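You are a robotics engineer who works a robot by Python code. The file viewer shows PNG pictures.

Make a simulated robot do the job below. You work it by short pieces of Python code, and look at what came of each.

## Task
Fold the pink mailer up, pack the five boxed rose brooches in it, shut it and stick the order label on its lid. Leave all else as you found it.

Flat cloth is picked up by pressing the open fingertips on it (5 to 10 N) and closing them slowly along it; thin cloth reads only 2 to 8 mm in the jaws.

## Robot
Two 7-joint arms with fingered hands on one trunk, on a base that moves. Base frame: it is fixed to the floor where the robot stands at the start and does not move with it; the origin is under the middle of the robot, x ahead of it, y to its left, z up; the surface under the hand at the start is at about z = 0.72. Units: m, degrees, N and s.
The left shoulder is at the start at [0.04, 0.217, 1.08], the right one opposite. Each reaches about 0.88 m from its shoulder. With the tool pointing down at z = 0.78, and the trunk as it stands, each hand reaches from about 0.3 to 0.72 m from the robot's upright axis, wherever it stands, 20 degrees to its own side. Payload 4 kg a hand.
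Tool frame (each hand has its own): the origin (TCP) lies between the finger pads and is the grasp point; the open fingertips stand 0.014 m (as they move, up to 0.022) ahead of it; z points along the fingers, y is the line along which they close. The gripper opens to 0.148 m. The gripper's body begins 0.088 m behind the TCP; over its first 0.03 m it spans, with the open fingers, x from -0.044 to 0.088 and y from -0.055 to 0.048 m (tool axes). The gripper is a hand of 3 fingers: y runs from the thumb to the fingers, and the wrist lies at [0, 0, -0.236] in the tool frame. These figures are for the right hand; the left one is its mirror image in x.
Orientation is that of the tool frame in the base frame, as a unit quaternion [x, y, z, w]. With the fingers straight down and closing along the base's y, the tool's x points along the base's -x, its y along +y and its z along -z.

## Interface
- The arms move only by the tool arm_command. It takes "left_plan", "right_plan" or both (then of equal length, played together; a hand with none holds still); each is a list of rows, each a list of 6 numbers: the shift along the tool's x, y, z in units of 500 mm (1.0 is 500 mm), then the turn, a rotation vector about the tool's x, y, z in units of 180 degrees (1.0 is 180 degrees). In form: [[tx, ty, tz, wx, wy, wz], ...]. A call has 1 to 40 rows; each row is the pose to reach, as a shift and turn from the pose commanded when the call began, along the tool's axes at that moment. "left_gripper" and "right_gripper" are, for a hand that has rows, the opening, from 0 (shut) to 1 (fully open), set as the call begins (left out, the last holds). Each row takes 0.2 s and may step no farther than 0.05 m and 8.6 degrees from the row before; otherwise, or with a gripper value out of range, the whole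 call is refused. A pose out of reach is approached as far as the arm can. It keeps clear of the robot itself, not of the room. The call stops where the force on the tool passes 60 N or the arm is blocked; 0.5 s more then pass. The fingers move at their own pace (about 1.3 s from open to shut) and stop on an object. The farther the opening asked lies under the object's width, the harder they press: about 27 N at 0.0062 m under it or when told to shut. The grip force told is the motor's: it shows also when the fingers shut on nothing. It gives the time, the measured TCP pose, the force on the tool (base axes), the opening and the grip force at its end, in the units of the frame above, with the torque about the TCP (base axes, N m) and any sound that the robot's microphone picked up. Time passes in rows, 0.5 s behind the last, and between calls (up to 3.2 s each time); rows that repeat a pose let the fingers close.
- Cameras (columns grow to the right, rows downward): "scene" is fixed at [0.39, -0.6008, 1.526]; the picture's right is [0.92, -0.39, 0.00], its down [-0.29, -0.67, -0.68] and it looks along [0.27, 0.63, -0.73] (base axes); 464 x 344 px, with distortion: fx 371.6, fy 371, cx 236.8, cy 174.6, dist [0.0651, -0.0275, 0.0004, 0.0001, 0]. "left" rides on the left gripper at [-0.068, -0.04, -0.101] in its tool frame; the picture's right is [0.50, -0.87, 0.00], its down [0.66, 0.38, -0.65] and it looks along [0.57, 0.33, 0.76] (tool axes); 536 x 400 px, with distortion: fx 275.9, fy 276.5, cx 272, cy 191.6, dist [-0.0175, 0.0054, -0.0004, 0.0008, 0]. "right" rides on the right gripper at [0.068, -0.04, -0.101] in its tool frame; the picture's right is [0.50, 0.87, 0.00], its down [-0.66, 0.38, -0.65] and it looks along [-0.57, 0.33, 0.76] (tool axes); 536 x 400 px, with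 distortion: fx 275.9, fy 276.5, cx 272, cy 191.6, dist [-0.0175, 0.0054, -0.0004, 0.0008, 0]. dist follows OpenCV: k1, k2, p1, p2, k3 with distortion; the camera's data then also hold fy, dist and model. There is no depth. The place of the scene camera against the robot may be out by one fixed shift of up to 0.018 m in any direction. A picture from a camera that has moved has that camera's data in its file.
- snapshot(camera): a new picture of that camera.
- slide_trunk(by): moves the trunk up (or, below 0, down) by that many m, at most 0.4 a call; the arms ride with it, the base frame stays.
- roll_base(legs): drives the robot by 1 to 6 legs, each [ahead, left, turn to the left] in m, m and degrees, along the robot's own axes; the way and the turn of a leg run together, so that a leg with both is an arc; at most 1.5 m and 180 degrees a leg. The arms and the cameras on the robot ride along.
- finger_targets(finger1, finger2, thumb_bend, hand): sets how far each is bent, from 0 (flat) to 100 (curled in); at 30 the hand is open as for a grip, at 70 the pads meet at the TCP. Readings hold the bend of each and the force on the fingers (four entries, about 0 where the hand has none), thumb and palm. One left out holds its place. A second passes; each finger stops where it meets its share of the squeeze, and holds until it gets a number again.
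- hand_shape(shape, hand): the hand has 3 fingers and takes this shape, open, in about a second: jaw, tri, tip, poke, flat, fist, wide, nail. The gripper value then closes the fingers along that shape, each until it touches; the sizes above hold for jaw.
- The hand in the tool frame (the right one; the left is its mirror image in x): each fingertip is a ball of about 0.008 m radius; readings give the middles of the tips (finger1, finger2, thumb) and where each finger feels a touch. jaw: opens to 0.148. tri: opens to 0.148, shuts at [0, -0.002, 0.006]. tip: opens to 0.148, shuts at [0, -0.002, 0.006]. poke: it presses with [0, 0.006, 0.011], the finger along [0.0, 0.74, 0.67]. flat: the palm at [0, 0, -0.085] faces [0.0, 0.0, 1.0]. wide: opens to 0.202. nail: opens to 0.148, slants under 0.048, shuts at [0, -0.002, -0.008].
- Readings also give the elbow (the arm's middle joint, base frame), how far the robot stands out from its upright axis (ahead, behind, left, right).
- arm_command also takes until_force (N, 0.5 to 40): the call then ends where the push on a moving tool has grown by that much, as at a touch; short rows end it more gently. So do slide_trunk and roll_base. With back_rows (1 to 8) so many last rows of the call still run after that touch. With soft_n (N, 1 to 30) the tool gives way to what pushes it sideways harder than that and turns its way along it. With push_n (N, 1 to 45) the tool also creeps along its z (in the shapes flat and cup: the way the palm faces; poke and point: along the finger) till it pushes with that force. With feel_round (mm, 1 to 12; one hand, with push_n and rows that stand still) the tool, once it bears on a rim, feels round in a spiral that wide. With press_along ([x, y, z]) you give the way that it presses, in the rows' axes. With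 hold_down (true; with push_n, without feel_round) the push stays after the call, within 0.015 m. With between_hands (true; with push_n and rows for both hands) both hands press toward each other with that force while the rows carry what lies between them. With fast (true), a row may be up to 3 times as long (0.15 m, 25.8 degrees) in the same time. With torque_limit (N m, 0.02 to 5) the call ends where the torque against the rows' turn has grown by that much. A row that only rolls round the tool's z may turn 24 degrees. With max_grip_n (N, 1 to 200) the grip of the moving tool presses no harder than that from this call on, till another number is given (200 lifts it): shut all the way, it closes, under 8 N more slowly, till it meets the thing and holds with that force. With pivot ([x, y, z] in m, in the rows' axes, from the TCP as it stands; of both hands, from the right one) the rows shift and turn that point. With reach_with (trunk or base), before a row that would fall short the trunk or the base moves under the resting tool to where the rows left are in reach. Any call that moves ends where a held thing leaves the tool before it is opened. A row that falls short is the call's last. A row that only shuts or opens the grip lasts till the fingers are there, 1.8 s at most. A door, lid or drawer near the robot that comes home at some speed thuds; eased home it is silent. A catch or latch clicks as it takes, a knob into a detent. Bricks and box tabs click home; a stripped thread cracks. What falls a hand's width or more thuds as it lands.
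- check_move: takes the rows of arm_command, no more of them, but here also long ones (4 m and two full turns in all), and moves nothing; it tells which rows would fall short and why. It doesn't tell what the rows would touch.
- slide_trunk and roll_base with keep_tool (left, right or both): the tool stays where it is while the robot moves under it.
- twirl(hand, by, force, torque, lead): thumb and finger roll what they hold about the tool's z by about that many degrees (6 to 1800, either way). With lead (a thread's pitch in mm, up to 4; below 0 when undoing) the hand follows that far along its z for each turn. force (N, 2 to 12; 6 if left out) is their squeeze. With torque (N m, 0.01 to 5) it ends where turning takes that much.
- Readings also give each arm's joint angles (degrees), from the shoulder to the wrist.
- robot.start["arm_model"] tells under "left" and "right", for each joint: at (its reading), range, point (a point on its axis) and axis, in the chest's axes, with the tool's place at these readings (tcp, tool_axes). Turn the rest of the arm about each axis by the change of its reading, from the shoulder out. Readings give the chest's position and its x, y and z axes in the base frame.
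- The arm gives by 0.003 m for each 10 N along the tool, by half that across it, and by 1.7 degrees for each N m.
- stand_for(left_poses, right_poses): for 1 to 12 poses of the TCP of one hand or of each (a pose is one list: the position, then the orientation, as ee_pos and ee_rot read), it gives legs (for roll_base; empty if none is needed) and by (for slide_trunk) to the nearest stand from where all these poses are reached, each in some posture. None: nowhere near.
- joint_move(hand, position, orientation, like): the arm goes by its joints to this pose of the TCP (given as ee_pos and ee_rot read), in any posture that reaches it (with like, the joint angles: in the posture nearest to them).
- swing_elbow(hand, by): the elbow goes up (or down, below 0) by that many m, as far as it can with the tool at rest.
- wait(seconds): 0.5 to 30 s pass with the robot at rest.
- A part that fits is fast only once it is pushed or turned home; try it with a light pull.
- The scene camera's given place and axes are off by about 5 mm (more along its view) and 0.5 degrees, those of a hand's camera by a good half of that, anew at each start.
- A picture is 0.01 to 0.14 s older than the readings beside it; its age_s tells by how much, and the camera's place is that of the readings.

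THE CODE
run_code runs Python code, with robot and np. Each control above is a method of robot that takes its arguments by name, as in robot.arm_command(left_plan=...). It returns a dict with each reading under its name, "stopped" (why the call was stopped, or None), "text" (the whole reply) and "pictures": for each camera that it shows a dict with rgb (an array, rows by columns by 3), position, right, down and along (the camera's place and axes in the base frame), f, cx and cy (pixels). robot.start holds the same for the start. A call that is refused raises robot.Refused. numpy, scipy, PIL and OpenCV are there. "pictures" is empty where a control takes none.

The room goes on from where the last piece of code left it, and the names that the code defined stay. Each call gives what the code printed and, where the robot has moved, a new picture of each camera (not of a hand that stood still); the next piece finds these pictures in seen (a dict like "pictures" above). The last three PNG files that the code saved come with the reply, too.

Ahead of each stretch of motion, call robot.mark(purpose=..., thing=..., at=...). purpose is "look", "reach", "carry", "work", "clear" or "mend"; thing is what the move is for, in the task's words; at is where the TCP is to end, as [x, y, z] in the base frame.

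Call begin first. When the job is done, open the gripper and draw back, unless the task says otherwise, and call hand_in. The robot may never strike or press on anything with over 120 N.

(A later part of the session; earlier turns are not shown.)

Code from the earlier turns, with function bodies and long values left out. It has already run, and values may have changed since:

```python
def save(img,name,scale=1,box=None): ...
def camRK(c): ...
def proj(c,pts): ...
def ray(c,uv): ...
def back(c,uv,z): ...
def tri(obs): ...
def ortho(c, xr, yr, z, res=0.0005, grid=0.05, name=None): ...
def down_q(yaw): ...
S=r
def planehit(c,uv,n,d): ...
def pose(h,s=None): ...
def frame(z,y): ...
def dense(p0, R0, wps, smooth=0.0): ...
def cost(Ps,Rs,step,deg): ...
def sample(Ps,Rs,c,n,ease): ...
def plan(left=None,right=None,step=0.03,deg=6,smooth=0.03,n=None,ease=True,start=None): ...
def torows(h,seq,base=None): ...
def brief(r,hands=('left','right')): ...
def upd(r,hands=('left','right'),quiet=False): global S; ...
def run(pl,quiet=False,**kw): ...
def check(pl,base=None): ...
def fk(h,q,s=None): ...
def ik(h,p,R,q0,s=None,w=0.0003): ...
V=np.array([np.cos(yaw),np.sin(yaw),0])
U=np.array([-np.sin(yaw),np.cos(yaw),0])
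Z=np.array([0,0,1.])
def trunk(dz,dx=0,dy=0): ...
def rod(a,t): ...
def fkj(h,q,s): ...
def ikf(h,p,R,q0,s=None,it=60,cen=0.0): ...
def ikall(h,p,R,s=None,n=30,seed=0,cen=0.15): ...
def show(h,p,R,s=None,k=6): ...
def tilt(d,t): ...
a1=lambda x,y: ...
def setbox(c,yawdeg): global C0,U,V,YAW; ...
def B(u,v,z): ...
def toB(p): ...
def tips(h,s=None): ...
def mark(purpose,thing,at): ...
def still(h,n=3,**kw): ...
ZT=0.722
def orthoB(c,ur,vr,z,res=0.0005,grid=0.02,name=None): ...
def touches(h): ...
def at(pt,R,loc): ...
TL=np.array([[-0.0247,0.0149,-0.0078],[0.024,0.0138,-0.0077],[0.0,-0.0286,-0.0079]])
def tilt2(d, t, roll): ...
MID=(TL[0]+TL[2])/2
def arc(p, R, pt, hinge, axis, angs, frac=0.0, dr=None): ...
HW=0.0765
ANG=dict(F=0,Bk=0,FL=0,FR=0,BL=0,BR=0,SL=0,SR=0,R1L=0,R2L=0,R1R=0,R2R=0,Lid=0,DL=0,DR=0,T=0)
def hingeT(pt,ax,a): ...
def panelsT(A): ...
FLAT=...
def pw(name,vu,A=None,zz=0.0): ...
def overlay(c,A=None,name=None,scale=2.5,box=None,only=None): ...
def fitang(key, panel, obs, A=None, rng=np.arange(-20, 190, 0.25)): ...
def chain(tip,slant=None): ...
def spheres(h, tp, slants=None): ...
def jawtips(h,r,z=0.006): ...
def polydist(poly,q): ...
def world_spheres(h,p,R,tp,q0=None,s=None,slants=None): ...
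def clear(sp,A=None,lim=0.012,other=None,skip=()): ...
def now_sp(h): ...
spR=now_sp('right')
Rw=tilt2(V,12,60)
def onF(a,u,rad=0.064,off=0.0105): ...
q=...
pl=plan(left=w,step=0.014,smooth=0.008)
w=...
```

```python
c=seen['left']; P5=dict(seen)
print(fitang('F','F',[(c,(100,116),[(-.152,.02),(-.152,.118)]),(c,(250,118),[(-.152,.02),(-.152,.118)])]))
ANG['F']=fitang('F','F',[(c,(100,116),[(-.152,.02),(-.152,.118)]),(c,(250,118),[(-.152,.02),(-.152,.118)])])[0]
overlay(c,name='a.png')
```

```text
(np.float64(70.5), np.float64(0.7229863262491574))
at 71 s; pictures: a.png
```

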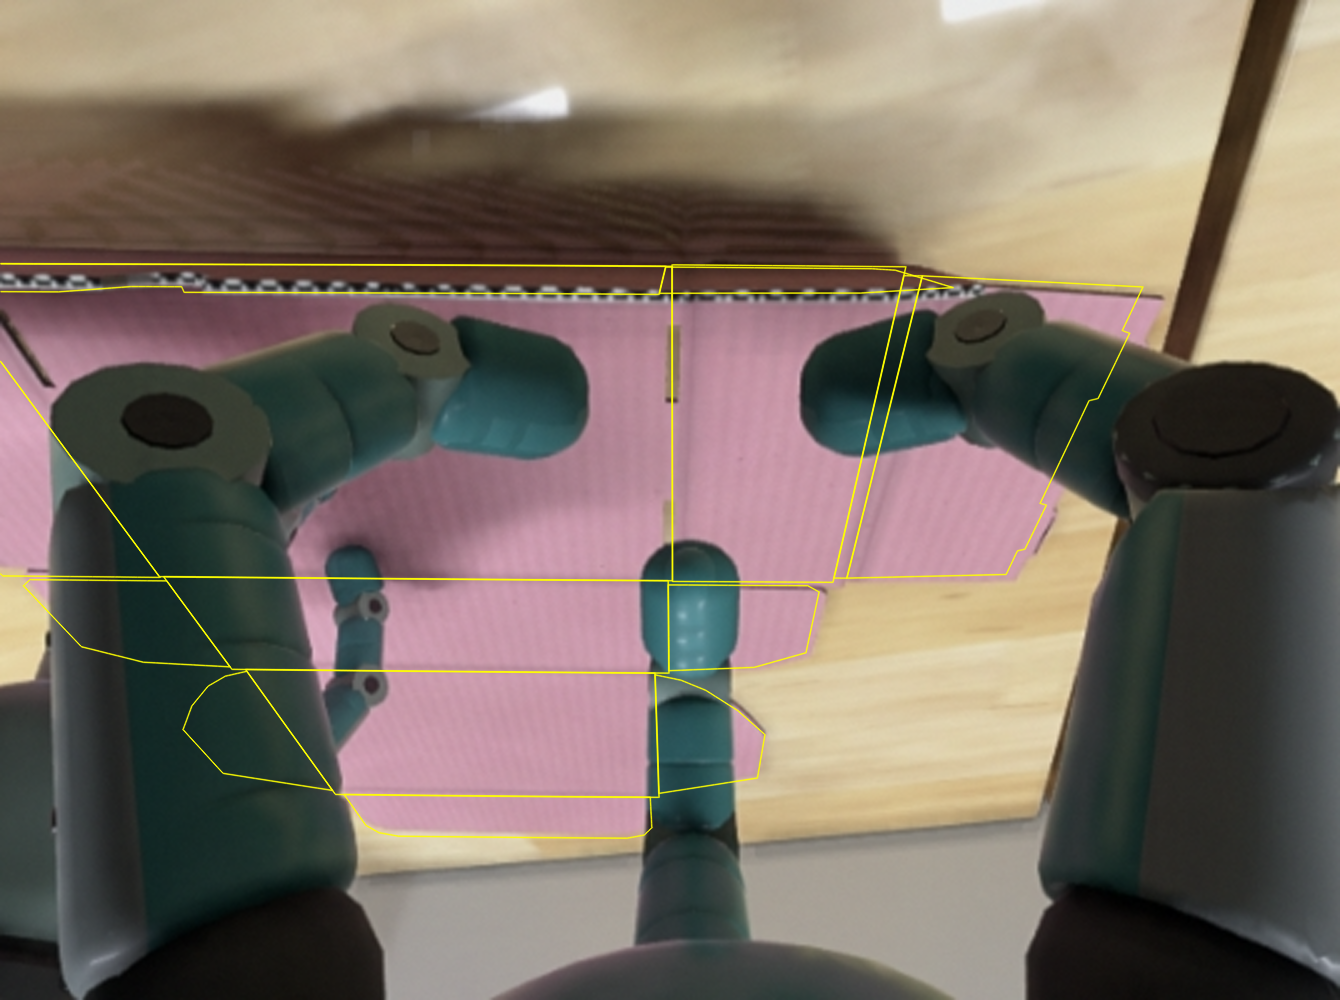

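```python
pR,RR=pose('right')
Rw=tilt2(V,10,60)
wl=[at(B(0.10,-0.13,0.095),Rw,MID),at(B(0.085,-0.126,0.062),Rw,MID)]
wr=[(pR+0.013*Z,None),(pR+0.013*Z+0.019*V-0.005*U,None),(pR+0.019*V-0.005*U,None)]
mark("reach","pink mailer's front wall",wl[-1][0])
pl=plan(left=wl,right=wr,step=0.008,smooth=0.004); print(len(pl['left']))
print([clear(world_spheres('left',p,R,TL),lim=0.006) for p,R in pl['left']])
run(pl)
print(toB(tips('right')),toB(tips('left')))
spR=now_sp('right')
for a in (130,140,150,160,170,178):
    p,R=at(onF(a,0.085),Rw,MID); print(a,clear(spR,{**ANG,'F':a},skip=('base','table','Bk')),'|',clear(world_spheres('left',p,R,TL,np.array(S['left_joint angles'])),{**ANG,'F':a},other=spR,lim=0.004))
```

```text
10
['', '', '', '', '', '', '', '', '', '']
t 74.1 stopped: None {}
  left pos [0.5998, 0.566, 0.7789] F [-0.2, -0.4, -0.3] M [0.01, -0.02, -0.01] w 0.0414 gf 0.0 ff [0.0, 0.0, 0.0, 0.0, 0.1, 0.1] q [58.0, 29.5, -92.0, 113.1, 78.3, -99.3, 45.6]
  right pos [0.732, 0.4049, 0.7393] F [-4.7, -0.6, 22.0] M [-0.13, 0.21, 0.0] w 0.0374 gf 0.1 ff [8.7, 3.0, 0.0, 0.1, 9.9, 0.0] q [62.1, 12.9, -88.3, 64.3, 92.6, -88.3, 1.1]
   | right_touch: [[0.0215, 0.0145, 0.0154], [-0.0203, 0.0131, 0.0147], [0.001, -0.0285, 0.0145]]
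   | left joints allow a turn about the tool's z of: [220.0, -130.0]
   | right joints allow a turn about the tool's z of: [170.0, -170.0]
[[-0.0325  0.0289  0.011 ]
 [-0.0323  0.0761  0.011 ]
 [-0.0728  0.053   0.0106]] [[ 0.0596 -0.126   0.0622]
 [ 0.0841 -0.083   0.0694]
 [ 0.1092 -0.1257  0.0626]]
130  | th-tip:F=0 f1-tip:F=0 th-tip:FL=4
140  | f1-tip:F=0 th-tip:F=0 th-tip:FL=4 wrist:other wrist=38
150  | f1-tip:F=0 th-tip:F=0 th-tip:FL=3 wrist:other wrist=32
160  | f1-tip:F=0 th-tip:F=0 th-tip:FL=3 wrist:other wrist=27
170  | f1-tip:F=0 th-tip:F=0 th-tip:FL=3 wrist:other wrist=25
178  | f1-tip:F=0 th-tip:F=0 th-tip:FL=2 wrist:other wrist=24
at 74 s; pictures: scene, right, left
```

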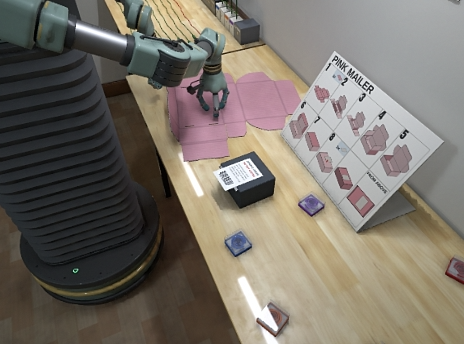

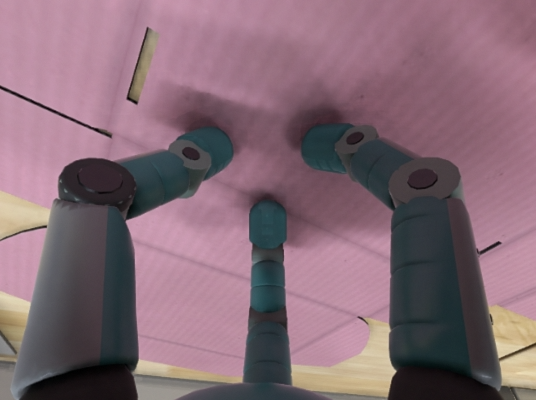

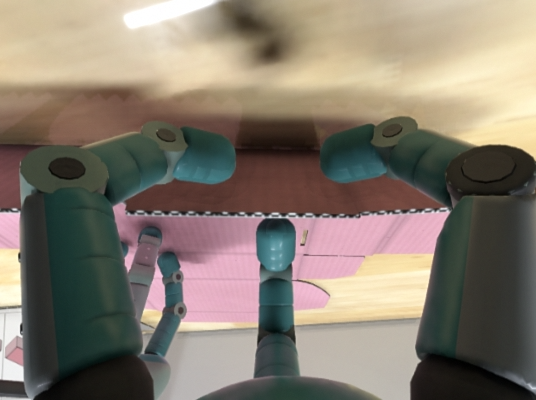

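```python
overlay(seen['right'],name='a.png'); overlay(seen['left'],name='b.png')
print(toB(back(seen['right'],[(110,133),(135,103),(150,27)],ZT+0.001)), toB(back(P5['right'],[(92,156),(110,126),(122,60)],ZT+0.001)))
```

```text
[[-0.1195  0.0771  0.001 ]
 [-0.1128  0.0563  0.001 ]
 [-0.1148  0.0242  0.001 ]] [[-0.1187  0.0778  0.001 ]
 [-0.1139  0.0559  0.001 ]
 [-0.1151  0.0235  0.001 ]]
at 74 s; pictures: a.png, b.png
```

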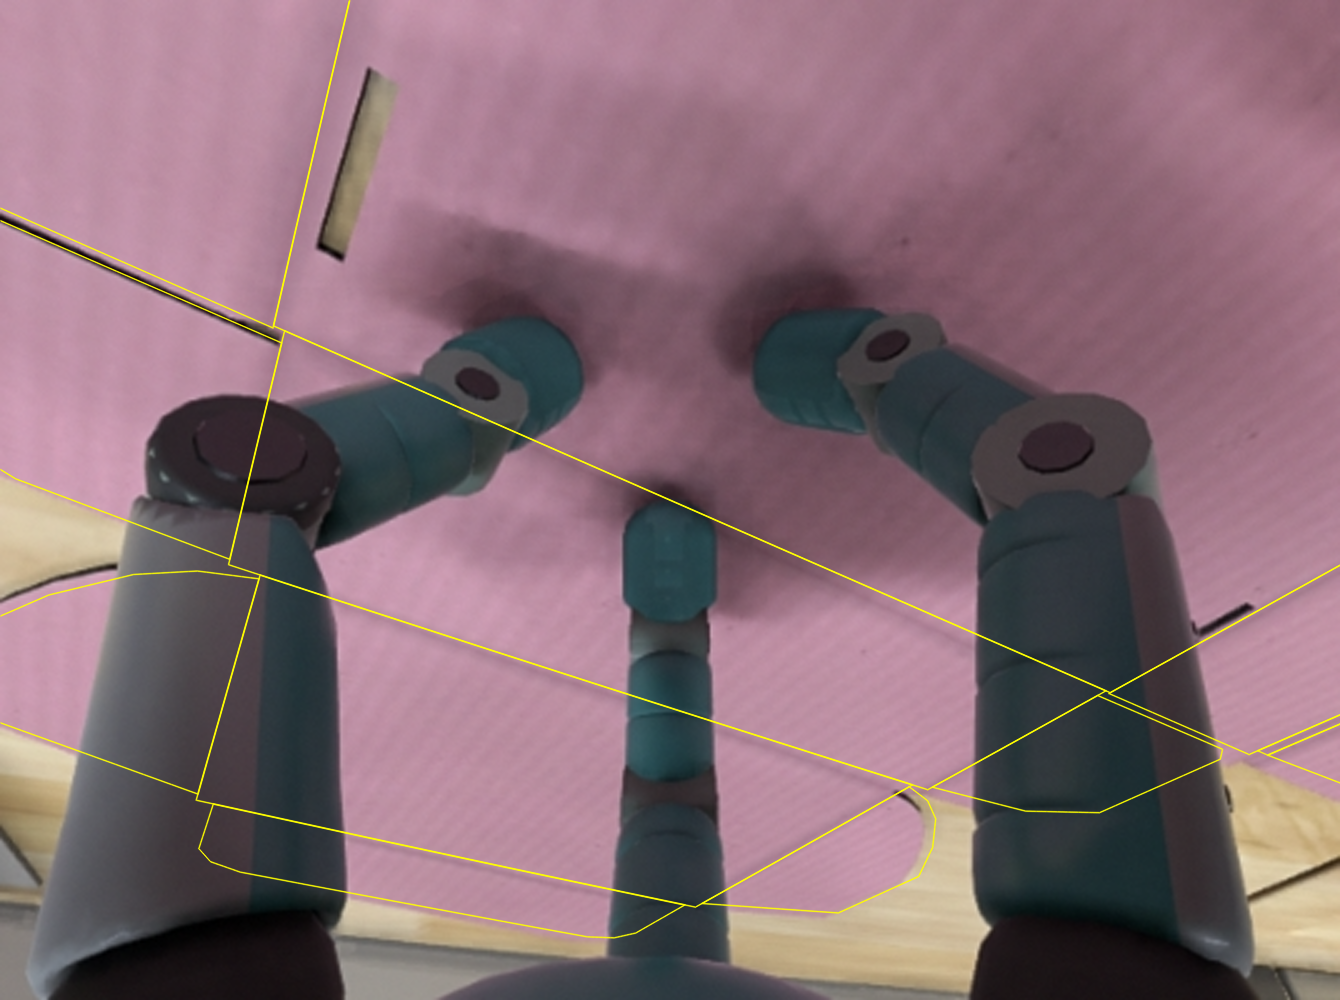

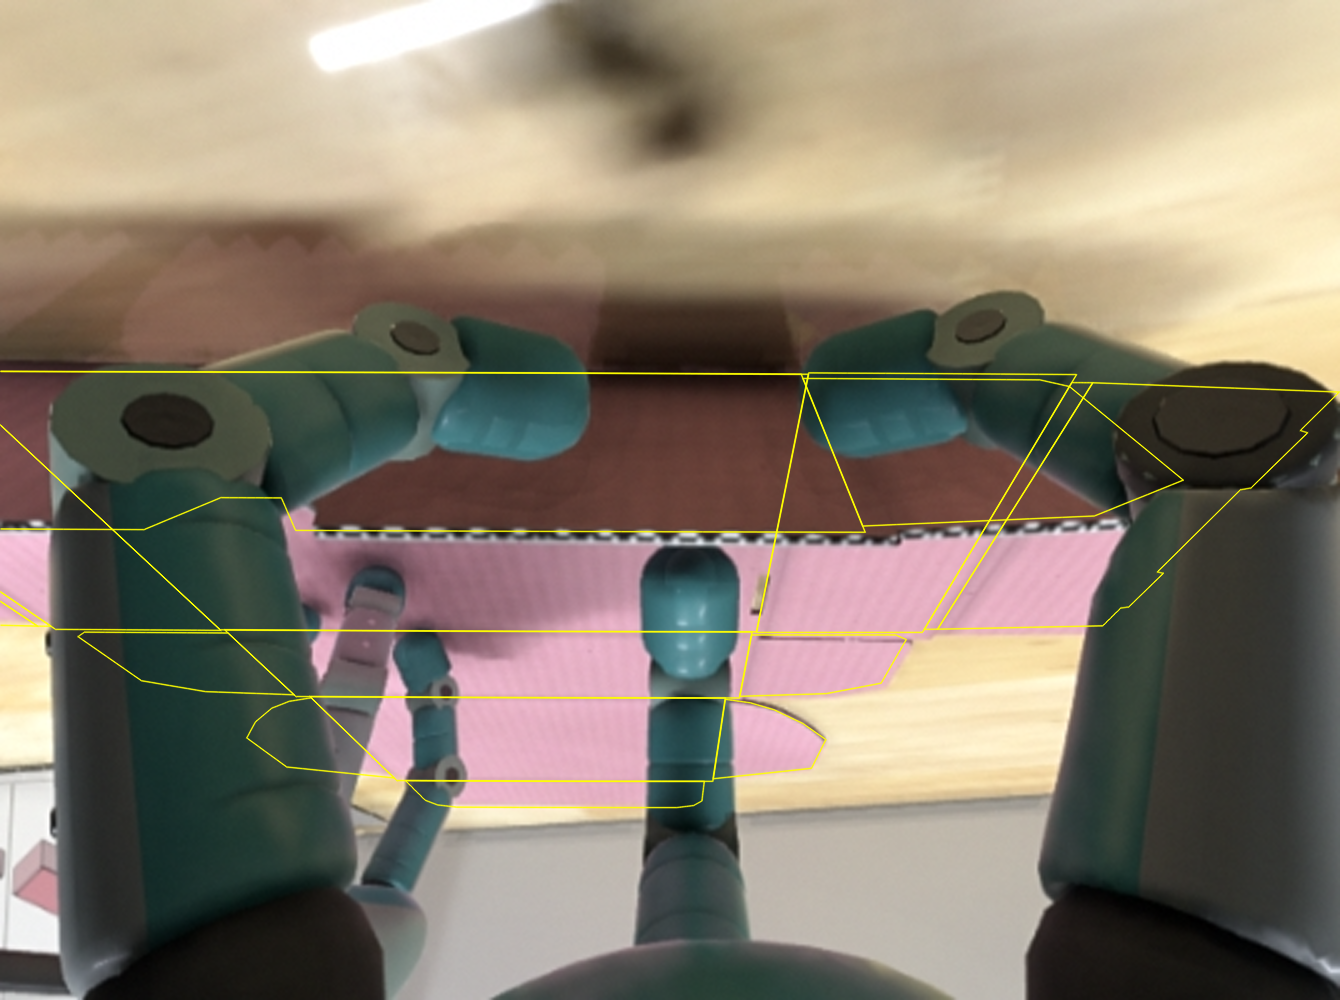

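```python
w=[at(onF(a,0.085,0.065),Rw,MID) for a in range(66,179,4)]
mark("work","pink mailer's front wall",w[-1][0])
pl=plan(left=w,step=0.011,smooth=0.0); pl['left']+=[pl['left'][-1]]*3; print(len(pl['left']))
run(pl)
print(S['left_fingertips'],toB(tips('left')),touches('left'))
```

```text
17
t 78.1 stopped: None {}
  left pos [0.7074, 0.5409, 0.7455] F [-21.5, 7.1, 37.9] M [-0.04, 0.06, 0.07] w 0.0387 gf 1.1 ff [20.9, 0.1, 0.1, 0.1, 23.2, 0.1] q [57.9, 19.5, -86.7, 83.0, 77.4, -86.6, 20.8]
   | left_mean force: [-20.74, 7.18, 37.84]
   | left_touch: [[-0.0147, 0.0092, -0.0111], -, [0.0049, -0.015, -0.011]]
   | right_mean force: [5.85, -0.94, 14.16]
   | right_touch: [[0.0219, 0.0089, 0.0146], [-0.0221, 0.0124, 0.015], [0.0038, -0.0283, 0.0145]]
   | left joints allow a turn about the tool's z of: [190.0, -160.0]
[[-0.0151, 0.0062, -0.019], [0.0222, 0.0129, -0.0089], [-0.0009, -0.0222, -0.0171]] [[ 0.0695 -0.0131  0.0404]
 [ 0.0822  0.0238  0.0369]
 [ 0.1011 -0.0146  0.0381]] [array([ 0.067 , -0.0099,  0.033 ]), None, array([ 0.0978, -0.005 ,  0.0337])]
at 78 s; pictures: scene, left
```

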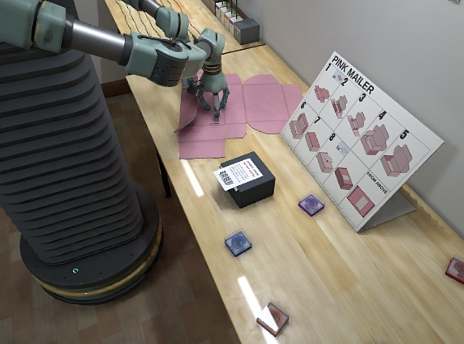

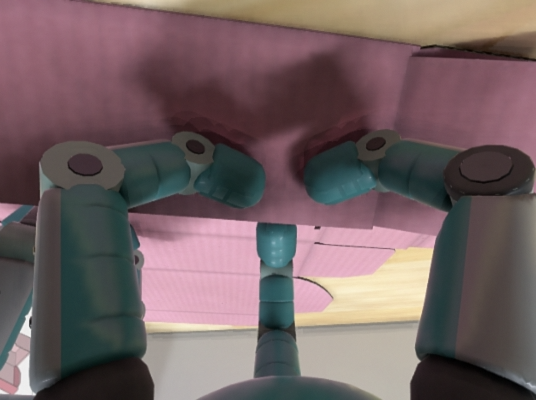

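```python
cr=robot.snapshot(camera='right')['pictures']['right']; cl=seen['left']; cs=seen['scene']
overlay(cr,{**ANG,'F':150},name='a.png')
orthoB(cl,(-0.1,0.3),(-0.14,0.3),0.0005,0.0004,name='o0.png')
orthoB(cr,(-0.22,0.2),(-0.05,0.4),0.0005,0.0004,name='o1.png')
```

```text
at 78 s; pictures: a.png, o0.png, o1.png
```

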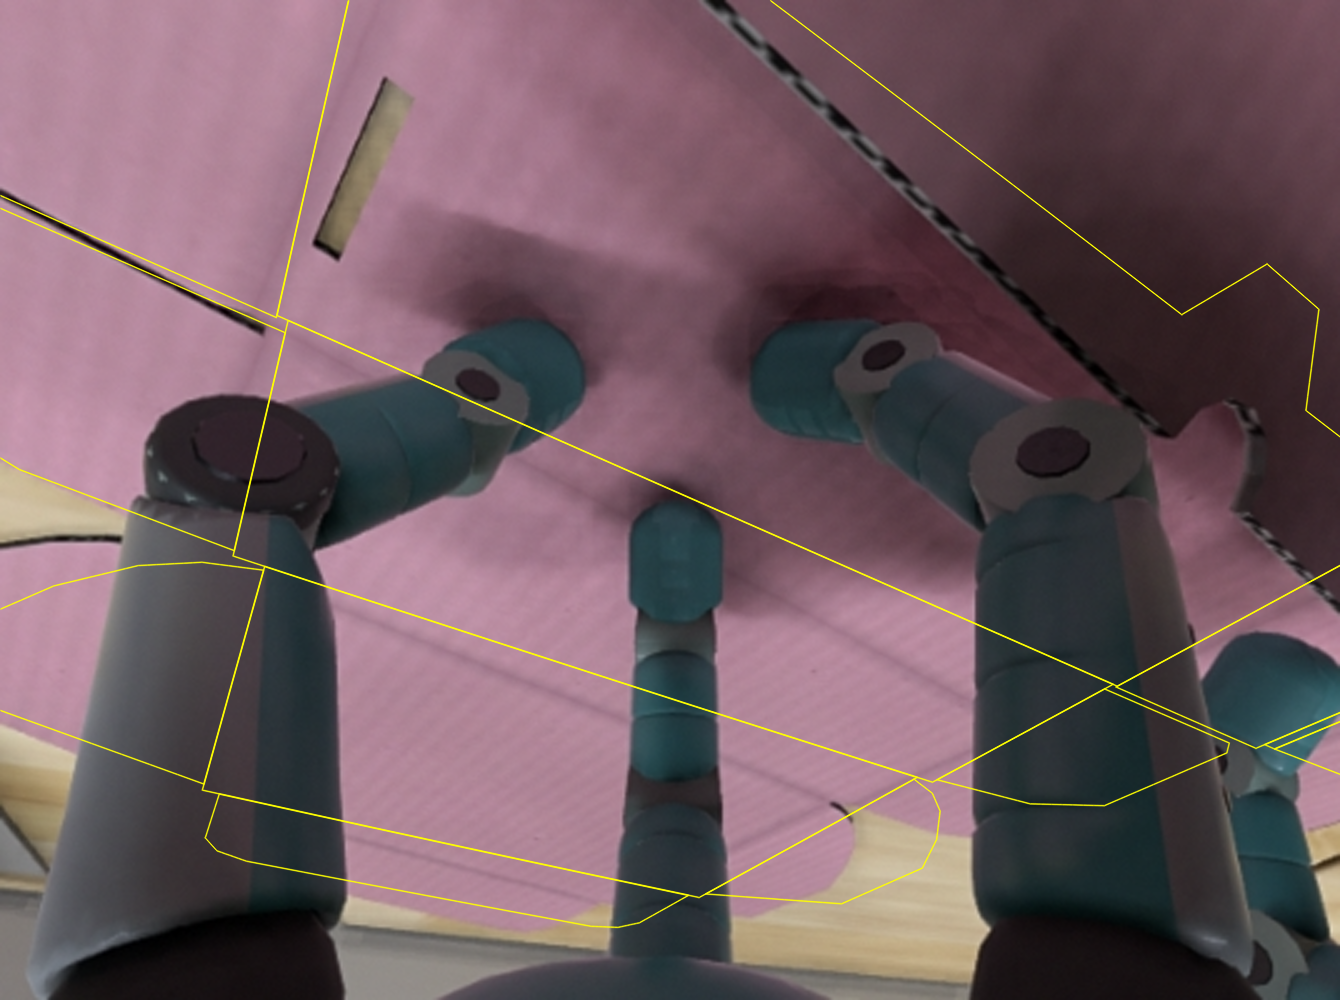

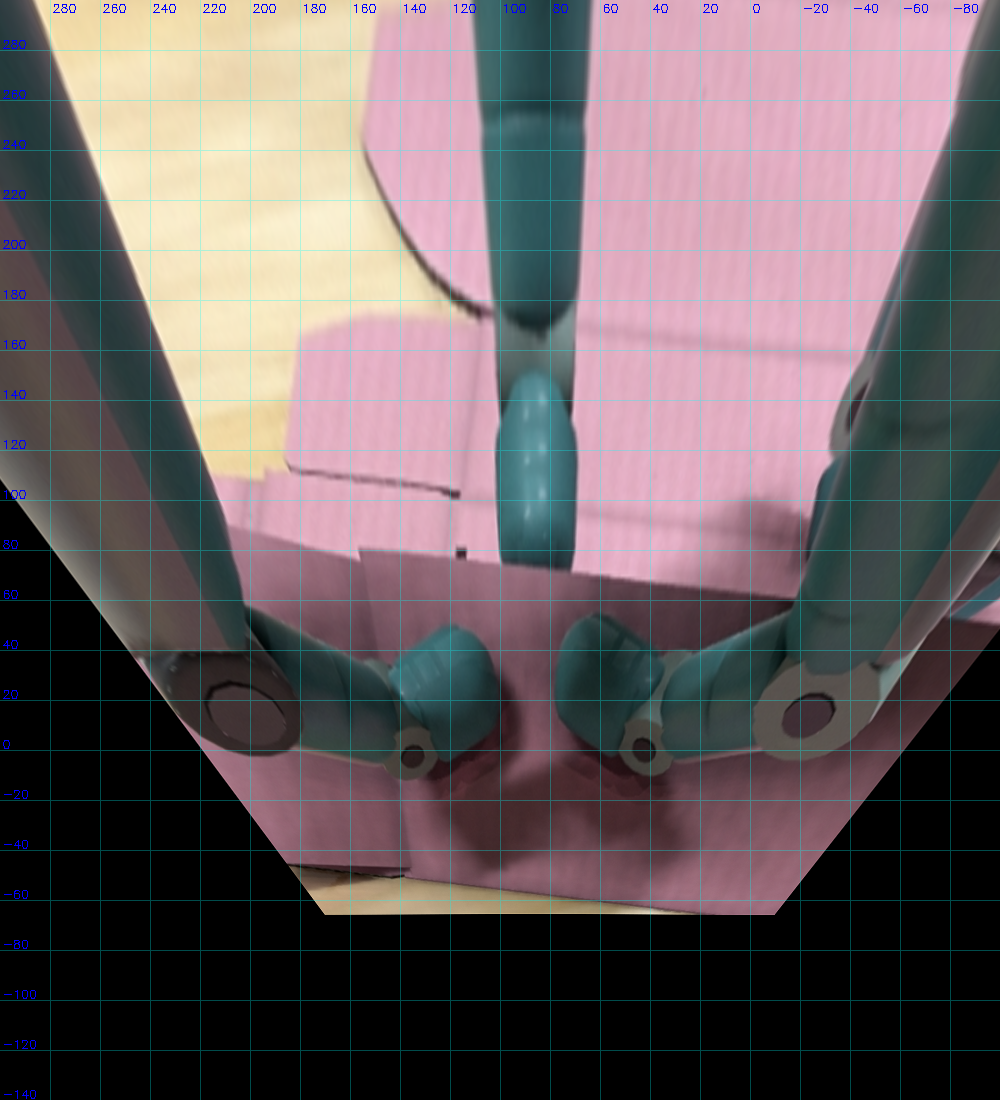

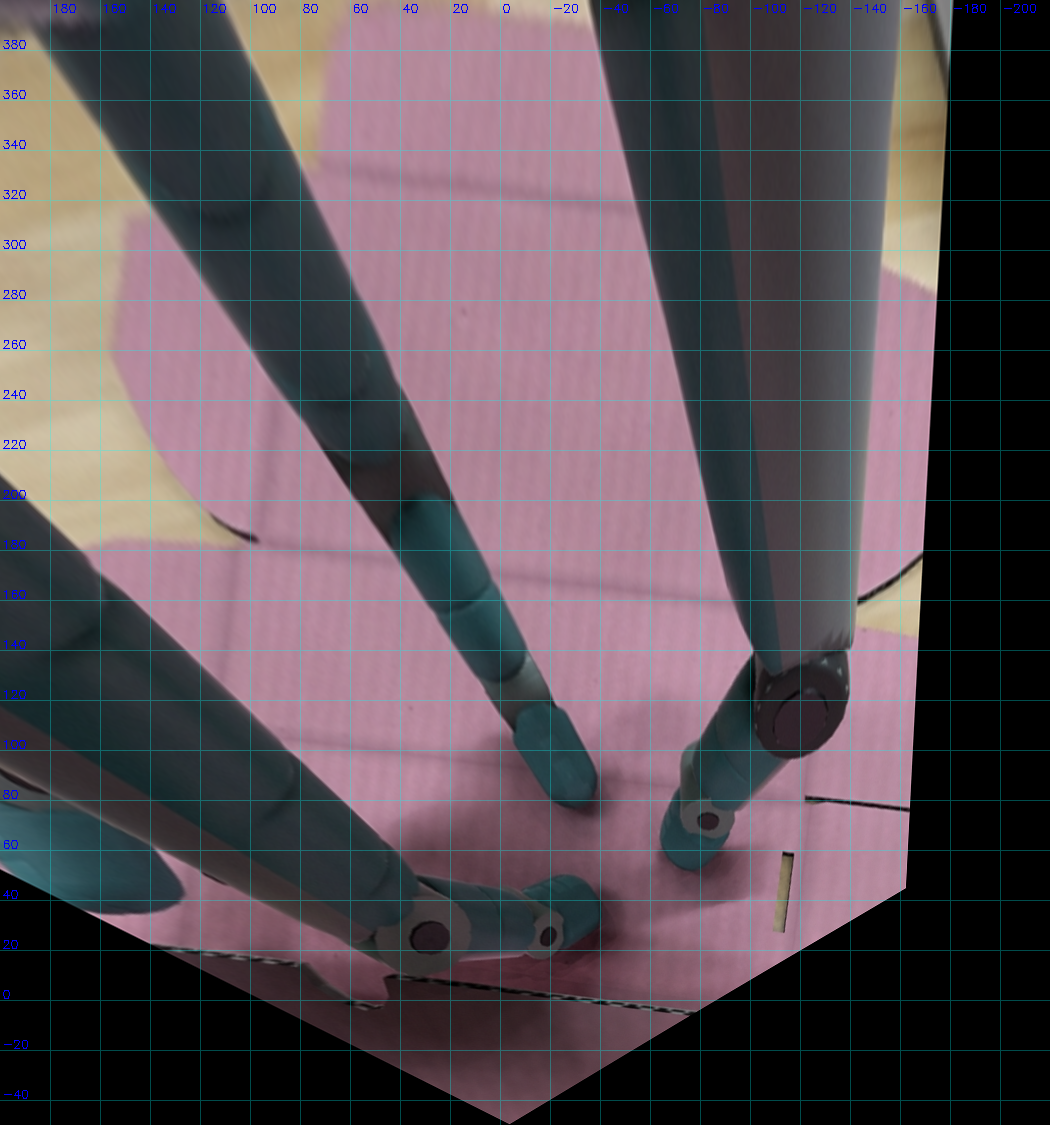

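```python
setbox((0.7045,0.4615),-18.4)
p,R=pose('left')
print(toB(tips('left')),toB(p))
w=[(p+0.018*Z-0.012*V,None)]+[(at(onF(a,0.082,0.062),R,MID)[0]+0.008*Z*max(0,(a-100)/30),None) for a in range(125,85,-5)]+[at(B(0.09,-0.103,0.082),R,MID),at(B(0.12,-0.105,0.12),tilt2(V,0,60),MID)]
mark("clear","pink mailer's front wall",w[-1][0])
run(plan(left=w,step=0.014,smooth=0.008))
print(toB(tips('left')),S['left_fingertips'])
overlay(seen['left'],name='a.png');overlay(seen['scene'],name='b.png',scale=6,box=(130,40,320,180))
```

```text
[[ 0.0621 -0.0341  0.0404]
 [ 0.0788  0.0012  0.0369]
 [ 0.0934 -0.039   0.0381]] [ 0.0763 -0.0223  0.0235]
t 81.0 stopped: None {}
  left pos [0.6602, 0.6041, 0.8187] F [0.4, 0.0, 0.2] M [0.02, 0.02, -0.02] w 0.042 gf 0.0 ff [0.0, 0.0, 0.1, 0.0, 0.0, 0.0] q [67.1, 30.5, -88.8, 98.7, 99.4, -99.8, 21.8]
   | right_touch: [[0.0223, 0.0132, 0.0153], [-0.0215, 0.0143, 0.0152], [0.0025, -0.0287, 0.0154]]
   | left joints allow a turn about the tool's z of: [190.0, -150.0]
[[ 0.0953 -0.1009  0.1051]
 [ 0.1213 -0.0575  0.1048]
 [ 0.1464 -0.1018  0.1043]] [[-0.025, 0.0156, -0.0084], [0.0256, 0.0147, -0.0082], [-0.0003, -0.0291, -0.0075]]
at 81 s; pictures: scene, left, a.png, b.png
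```

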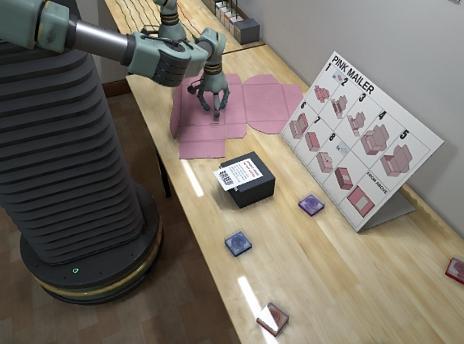

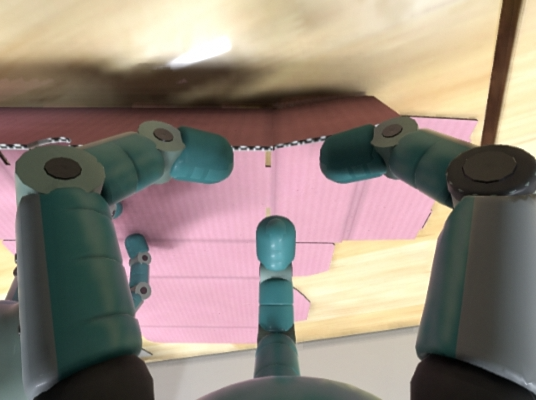

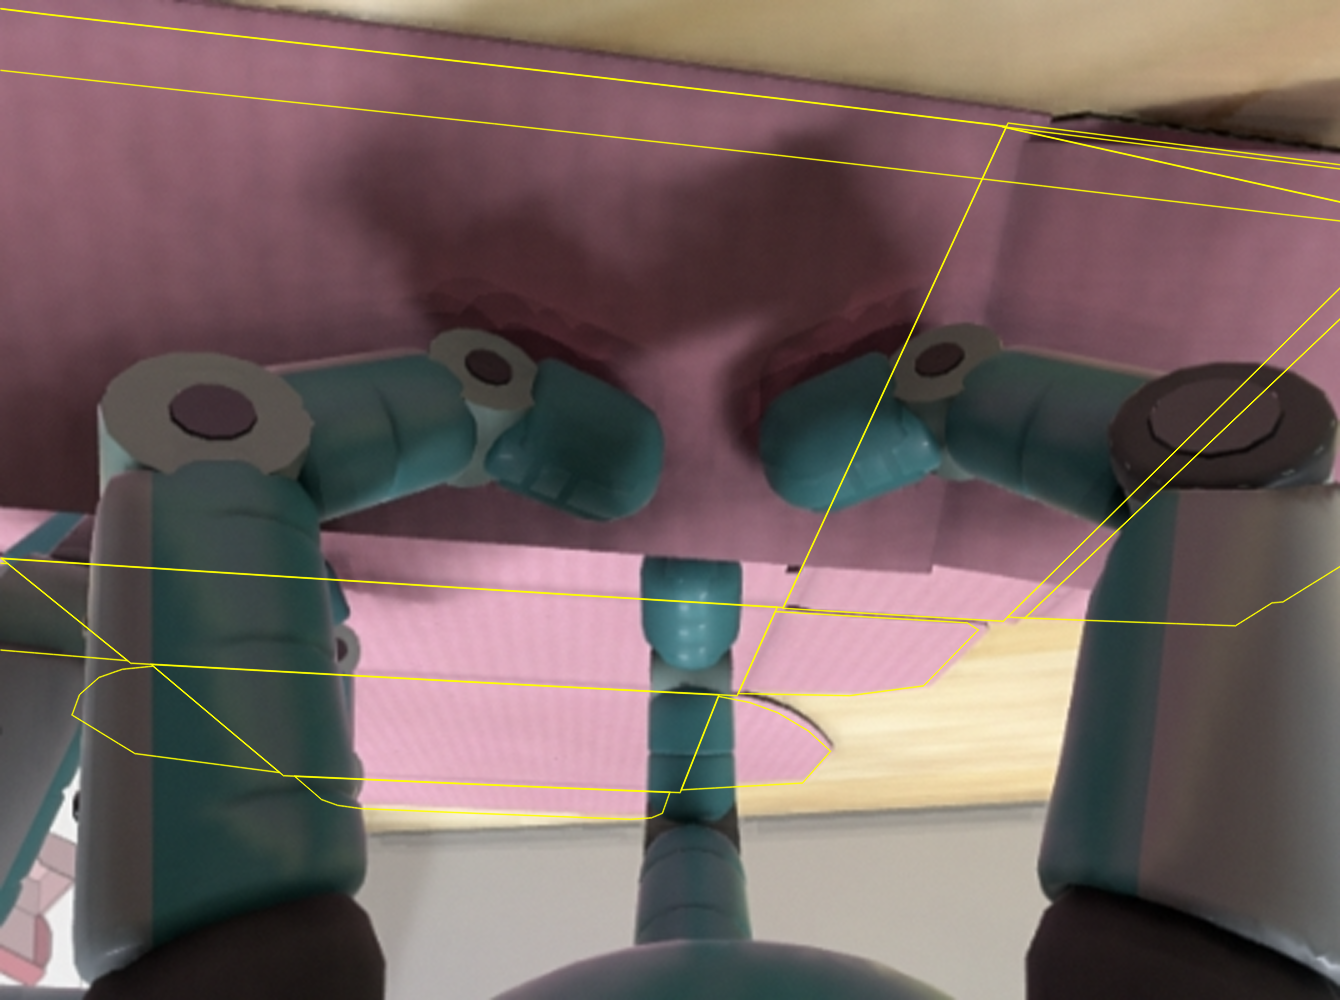

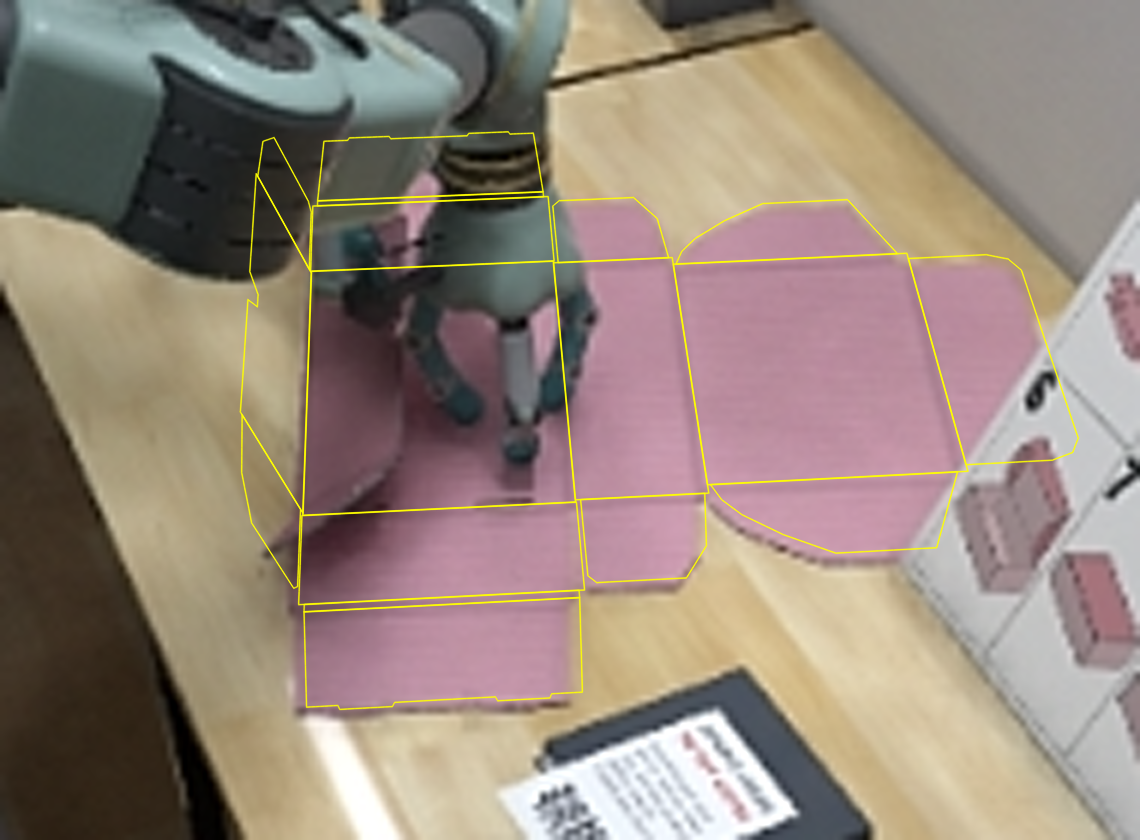

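```python
c=seen['left']; P6=dict(seen)
a,e=fitang('F','F',[(c,(10,147),[(-.152,-.02),(-.152,-.118)]),(c,(255,148),[(-.152,.02),(-.152,.118)])]); print(a,e); ANG['F']=a
print(fitang('FL','FL',[(c,(318,141),[(-.150,.1185),(-.1465,.164)])],rng=np.arange(-60,60,0.5)))
overlay(c,name='a.png');overlay(seen['scene'],name='b.png',scale=6,box=(130,40,320,180))
save(seen['scene']['rgb'],'c.png',8,(150,60,300,180))
```

```text
81.0 7.356432545637082
(np.float64(-6.0), np.float64(0.29385911306683876))
at 81 s; pictures: a.png, b.png, c.png
```

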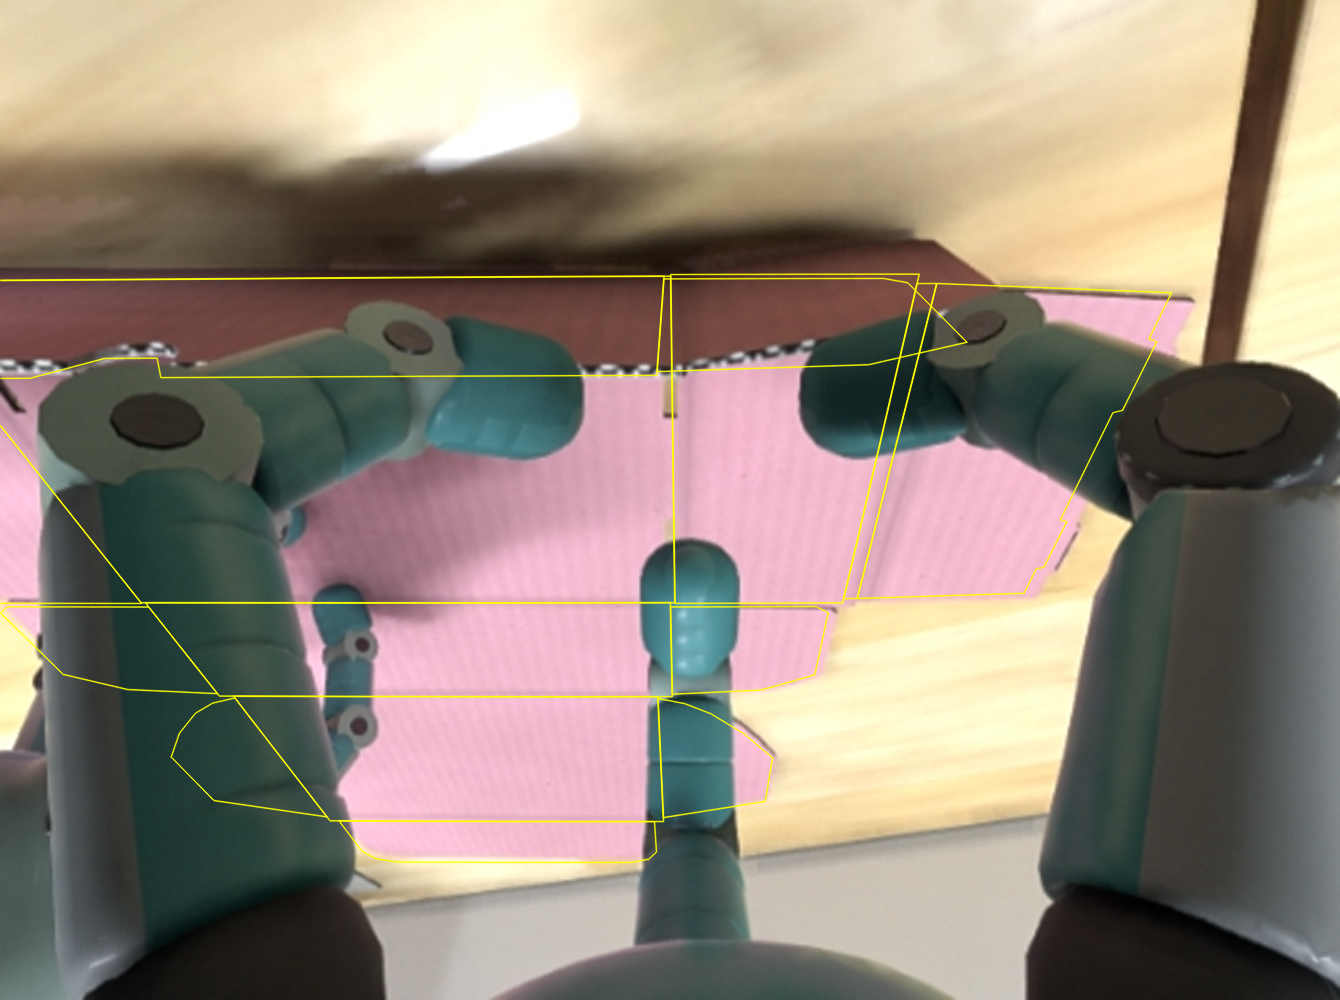

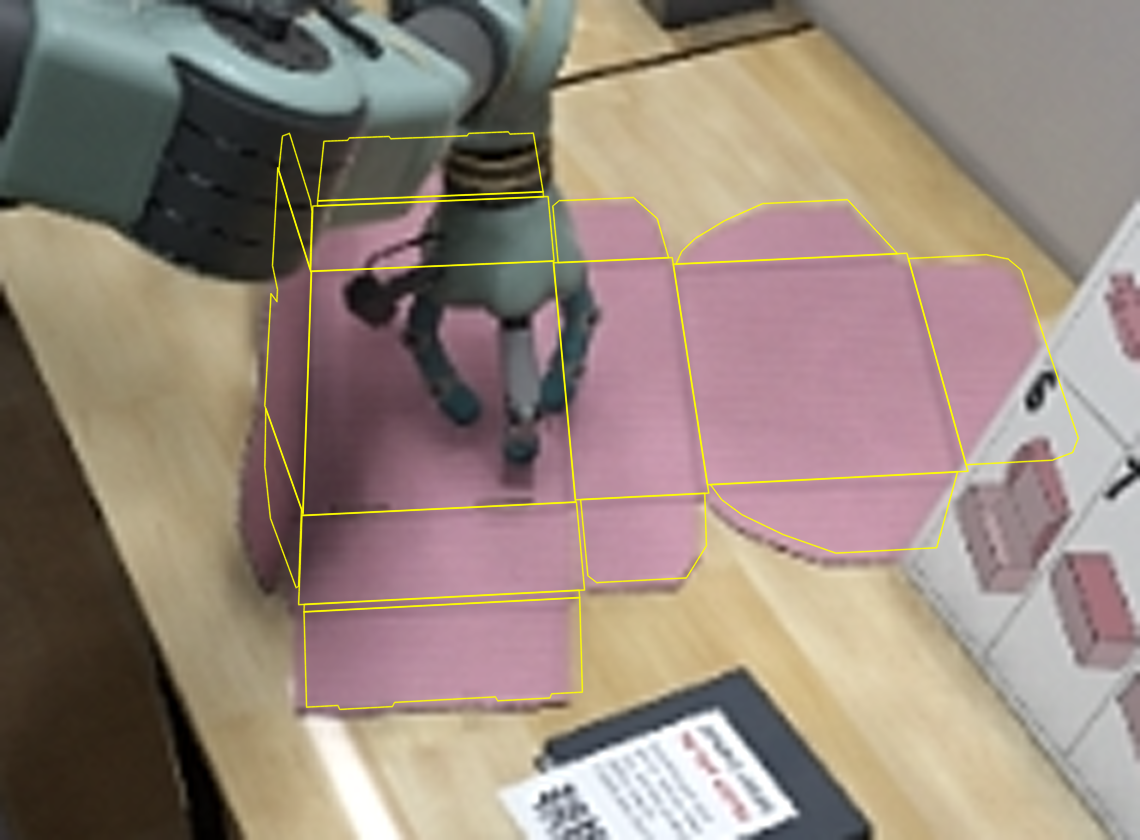

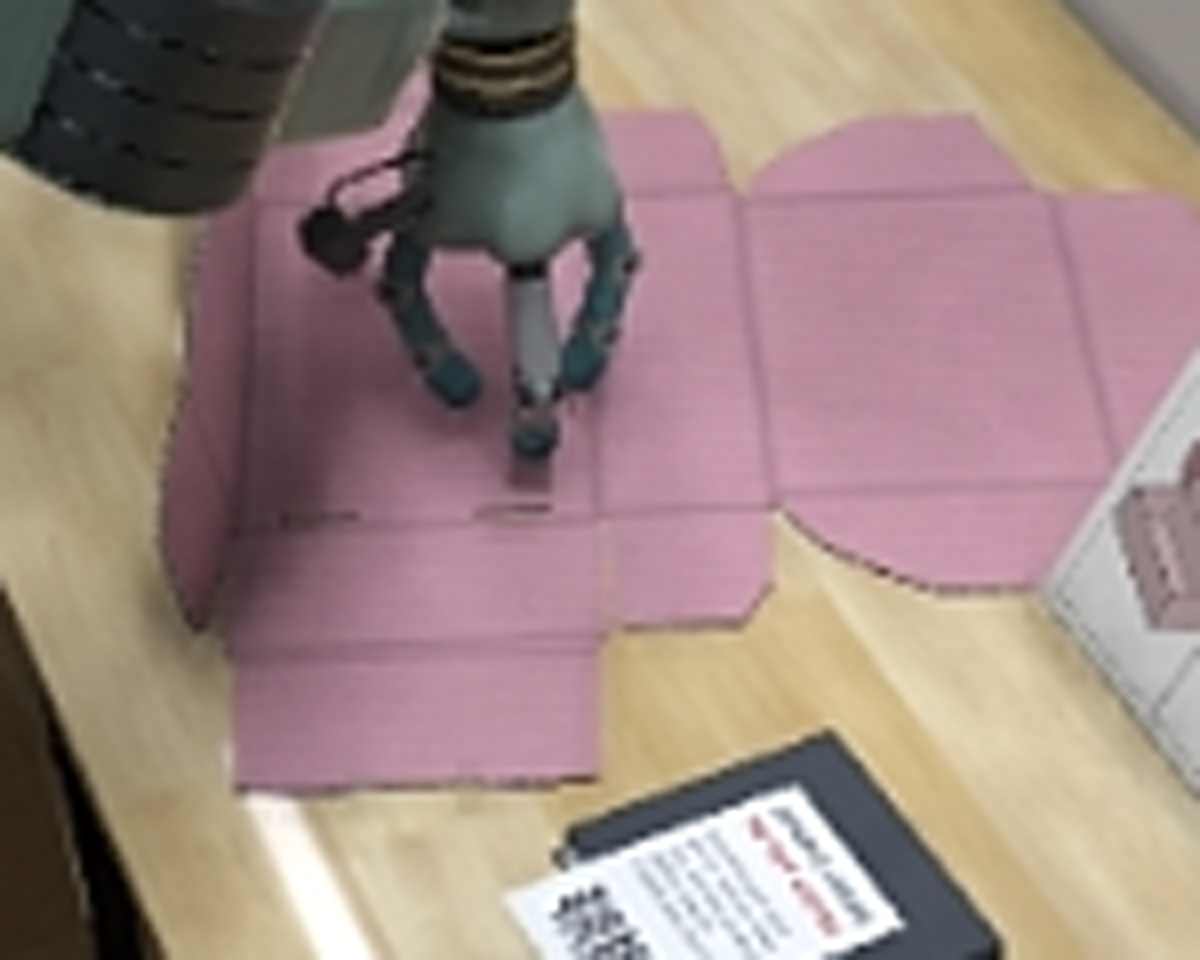

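```python
print(fitang('F','F',[(cr,(466,173),[(-.152,-.0141),(-.152,-.014)]),(cr,(496,205),[(-.152,.014),(-.152,.0141)])]))
print(fitang('F','F',[(cr,(286,0),[(-.152,-.1185),(-.152,-.014)])]))
print(fitang('F','F',[(cl,(373,229),[(-.152,.1185),(-.152,.1186)])]))
print(fitang('F','F',[(cl,(200,218),[(-.152,0.0),(-.152,.1186)])]))
for k in ('FL',):
    print(fitang('FL','FL',[(cl,(430,235),[(-.150,.1185),(-.1465,.164)])],{**ANG,'F':148},rng=np.arange(-60,60,0.5)))
save(cl['rgb'],'a.png',5,(280,0,536,260))
save(P6['left']['rgb'],'b.png',5,(200,40,480,260))
```

```text
(np.float64(146.0), np.float64(8.53356677177693))
(np.float64(146.75), np.float64(1.5327833582593884))
(np.float64(141.0), np.float64(10.43931719365902))
(np.float64(147.5), np.float64(0.5678123224833475))
(np.float64(-22.0), np.float64(0.4011691567333887))
at 81 s; pictures: a.png, b.png
```

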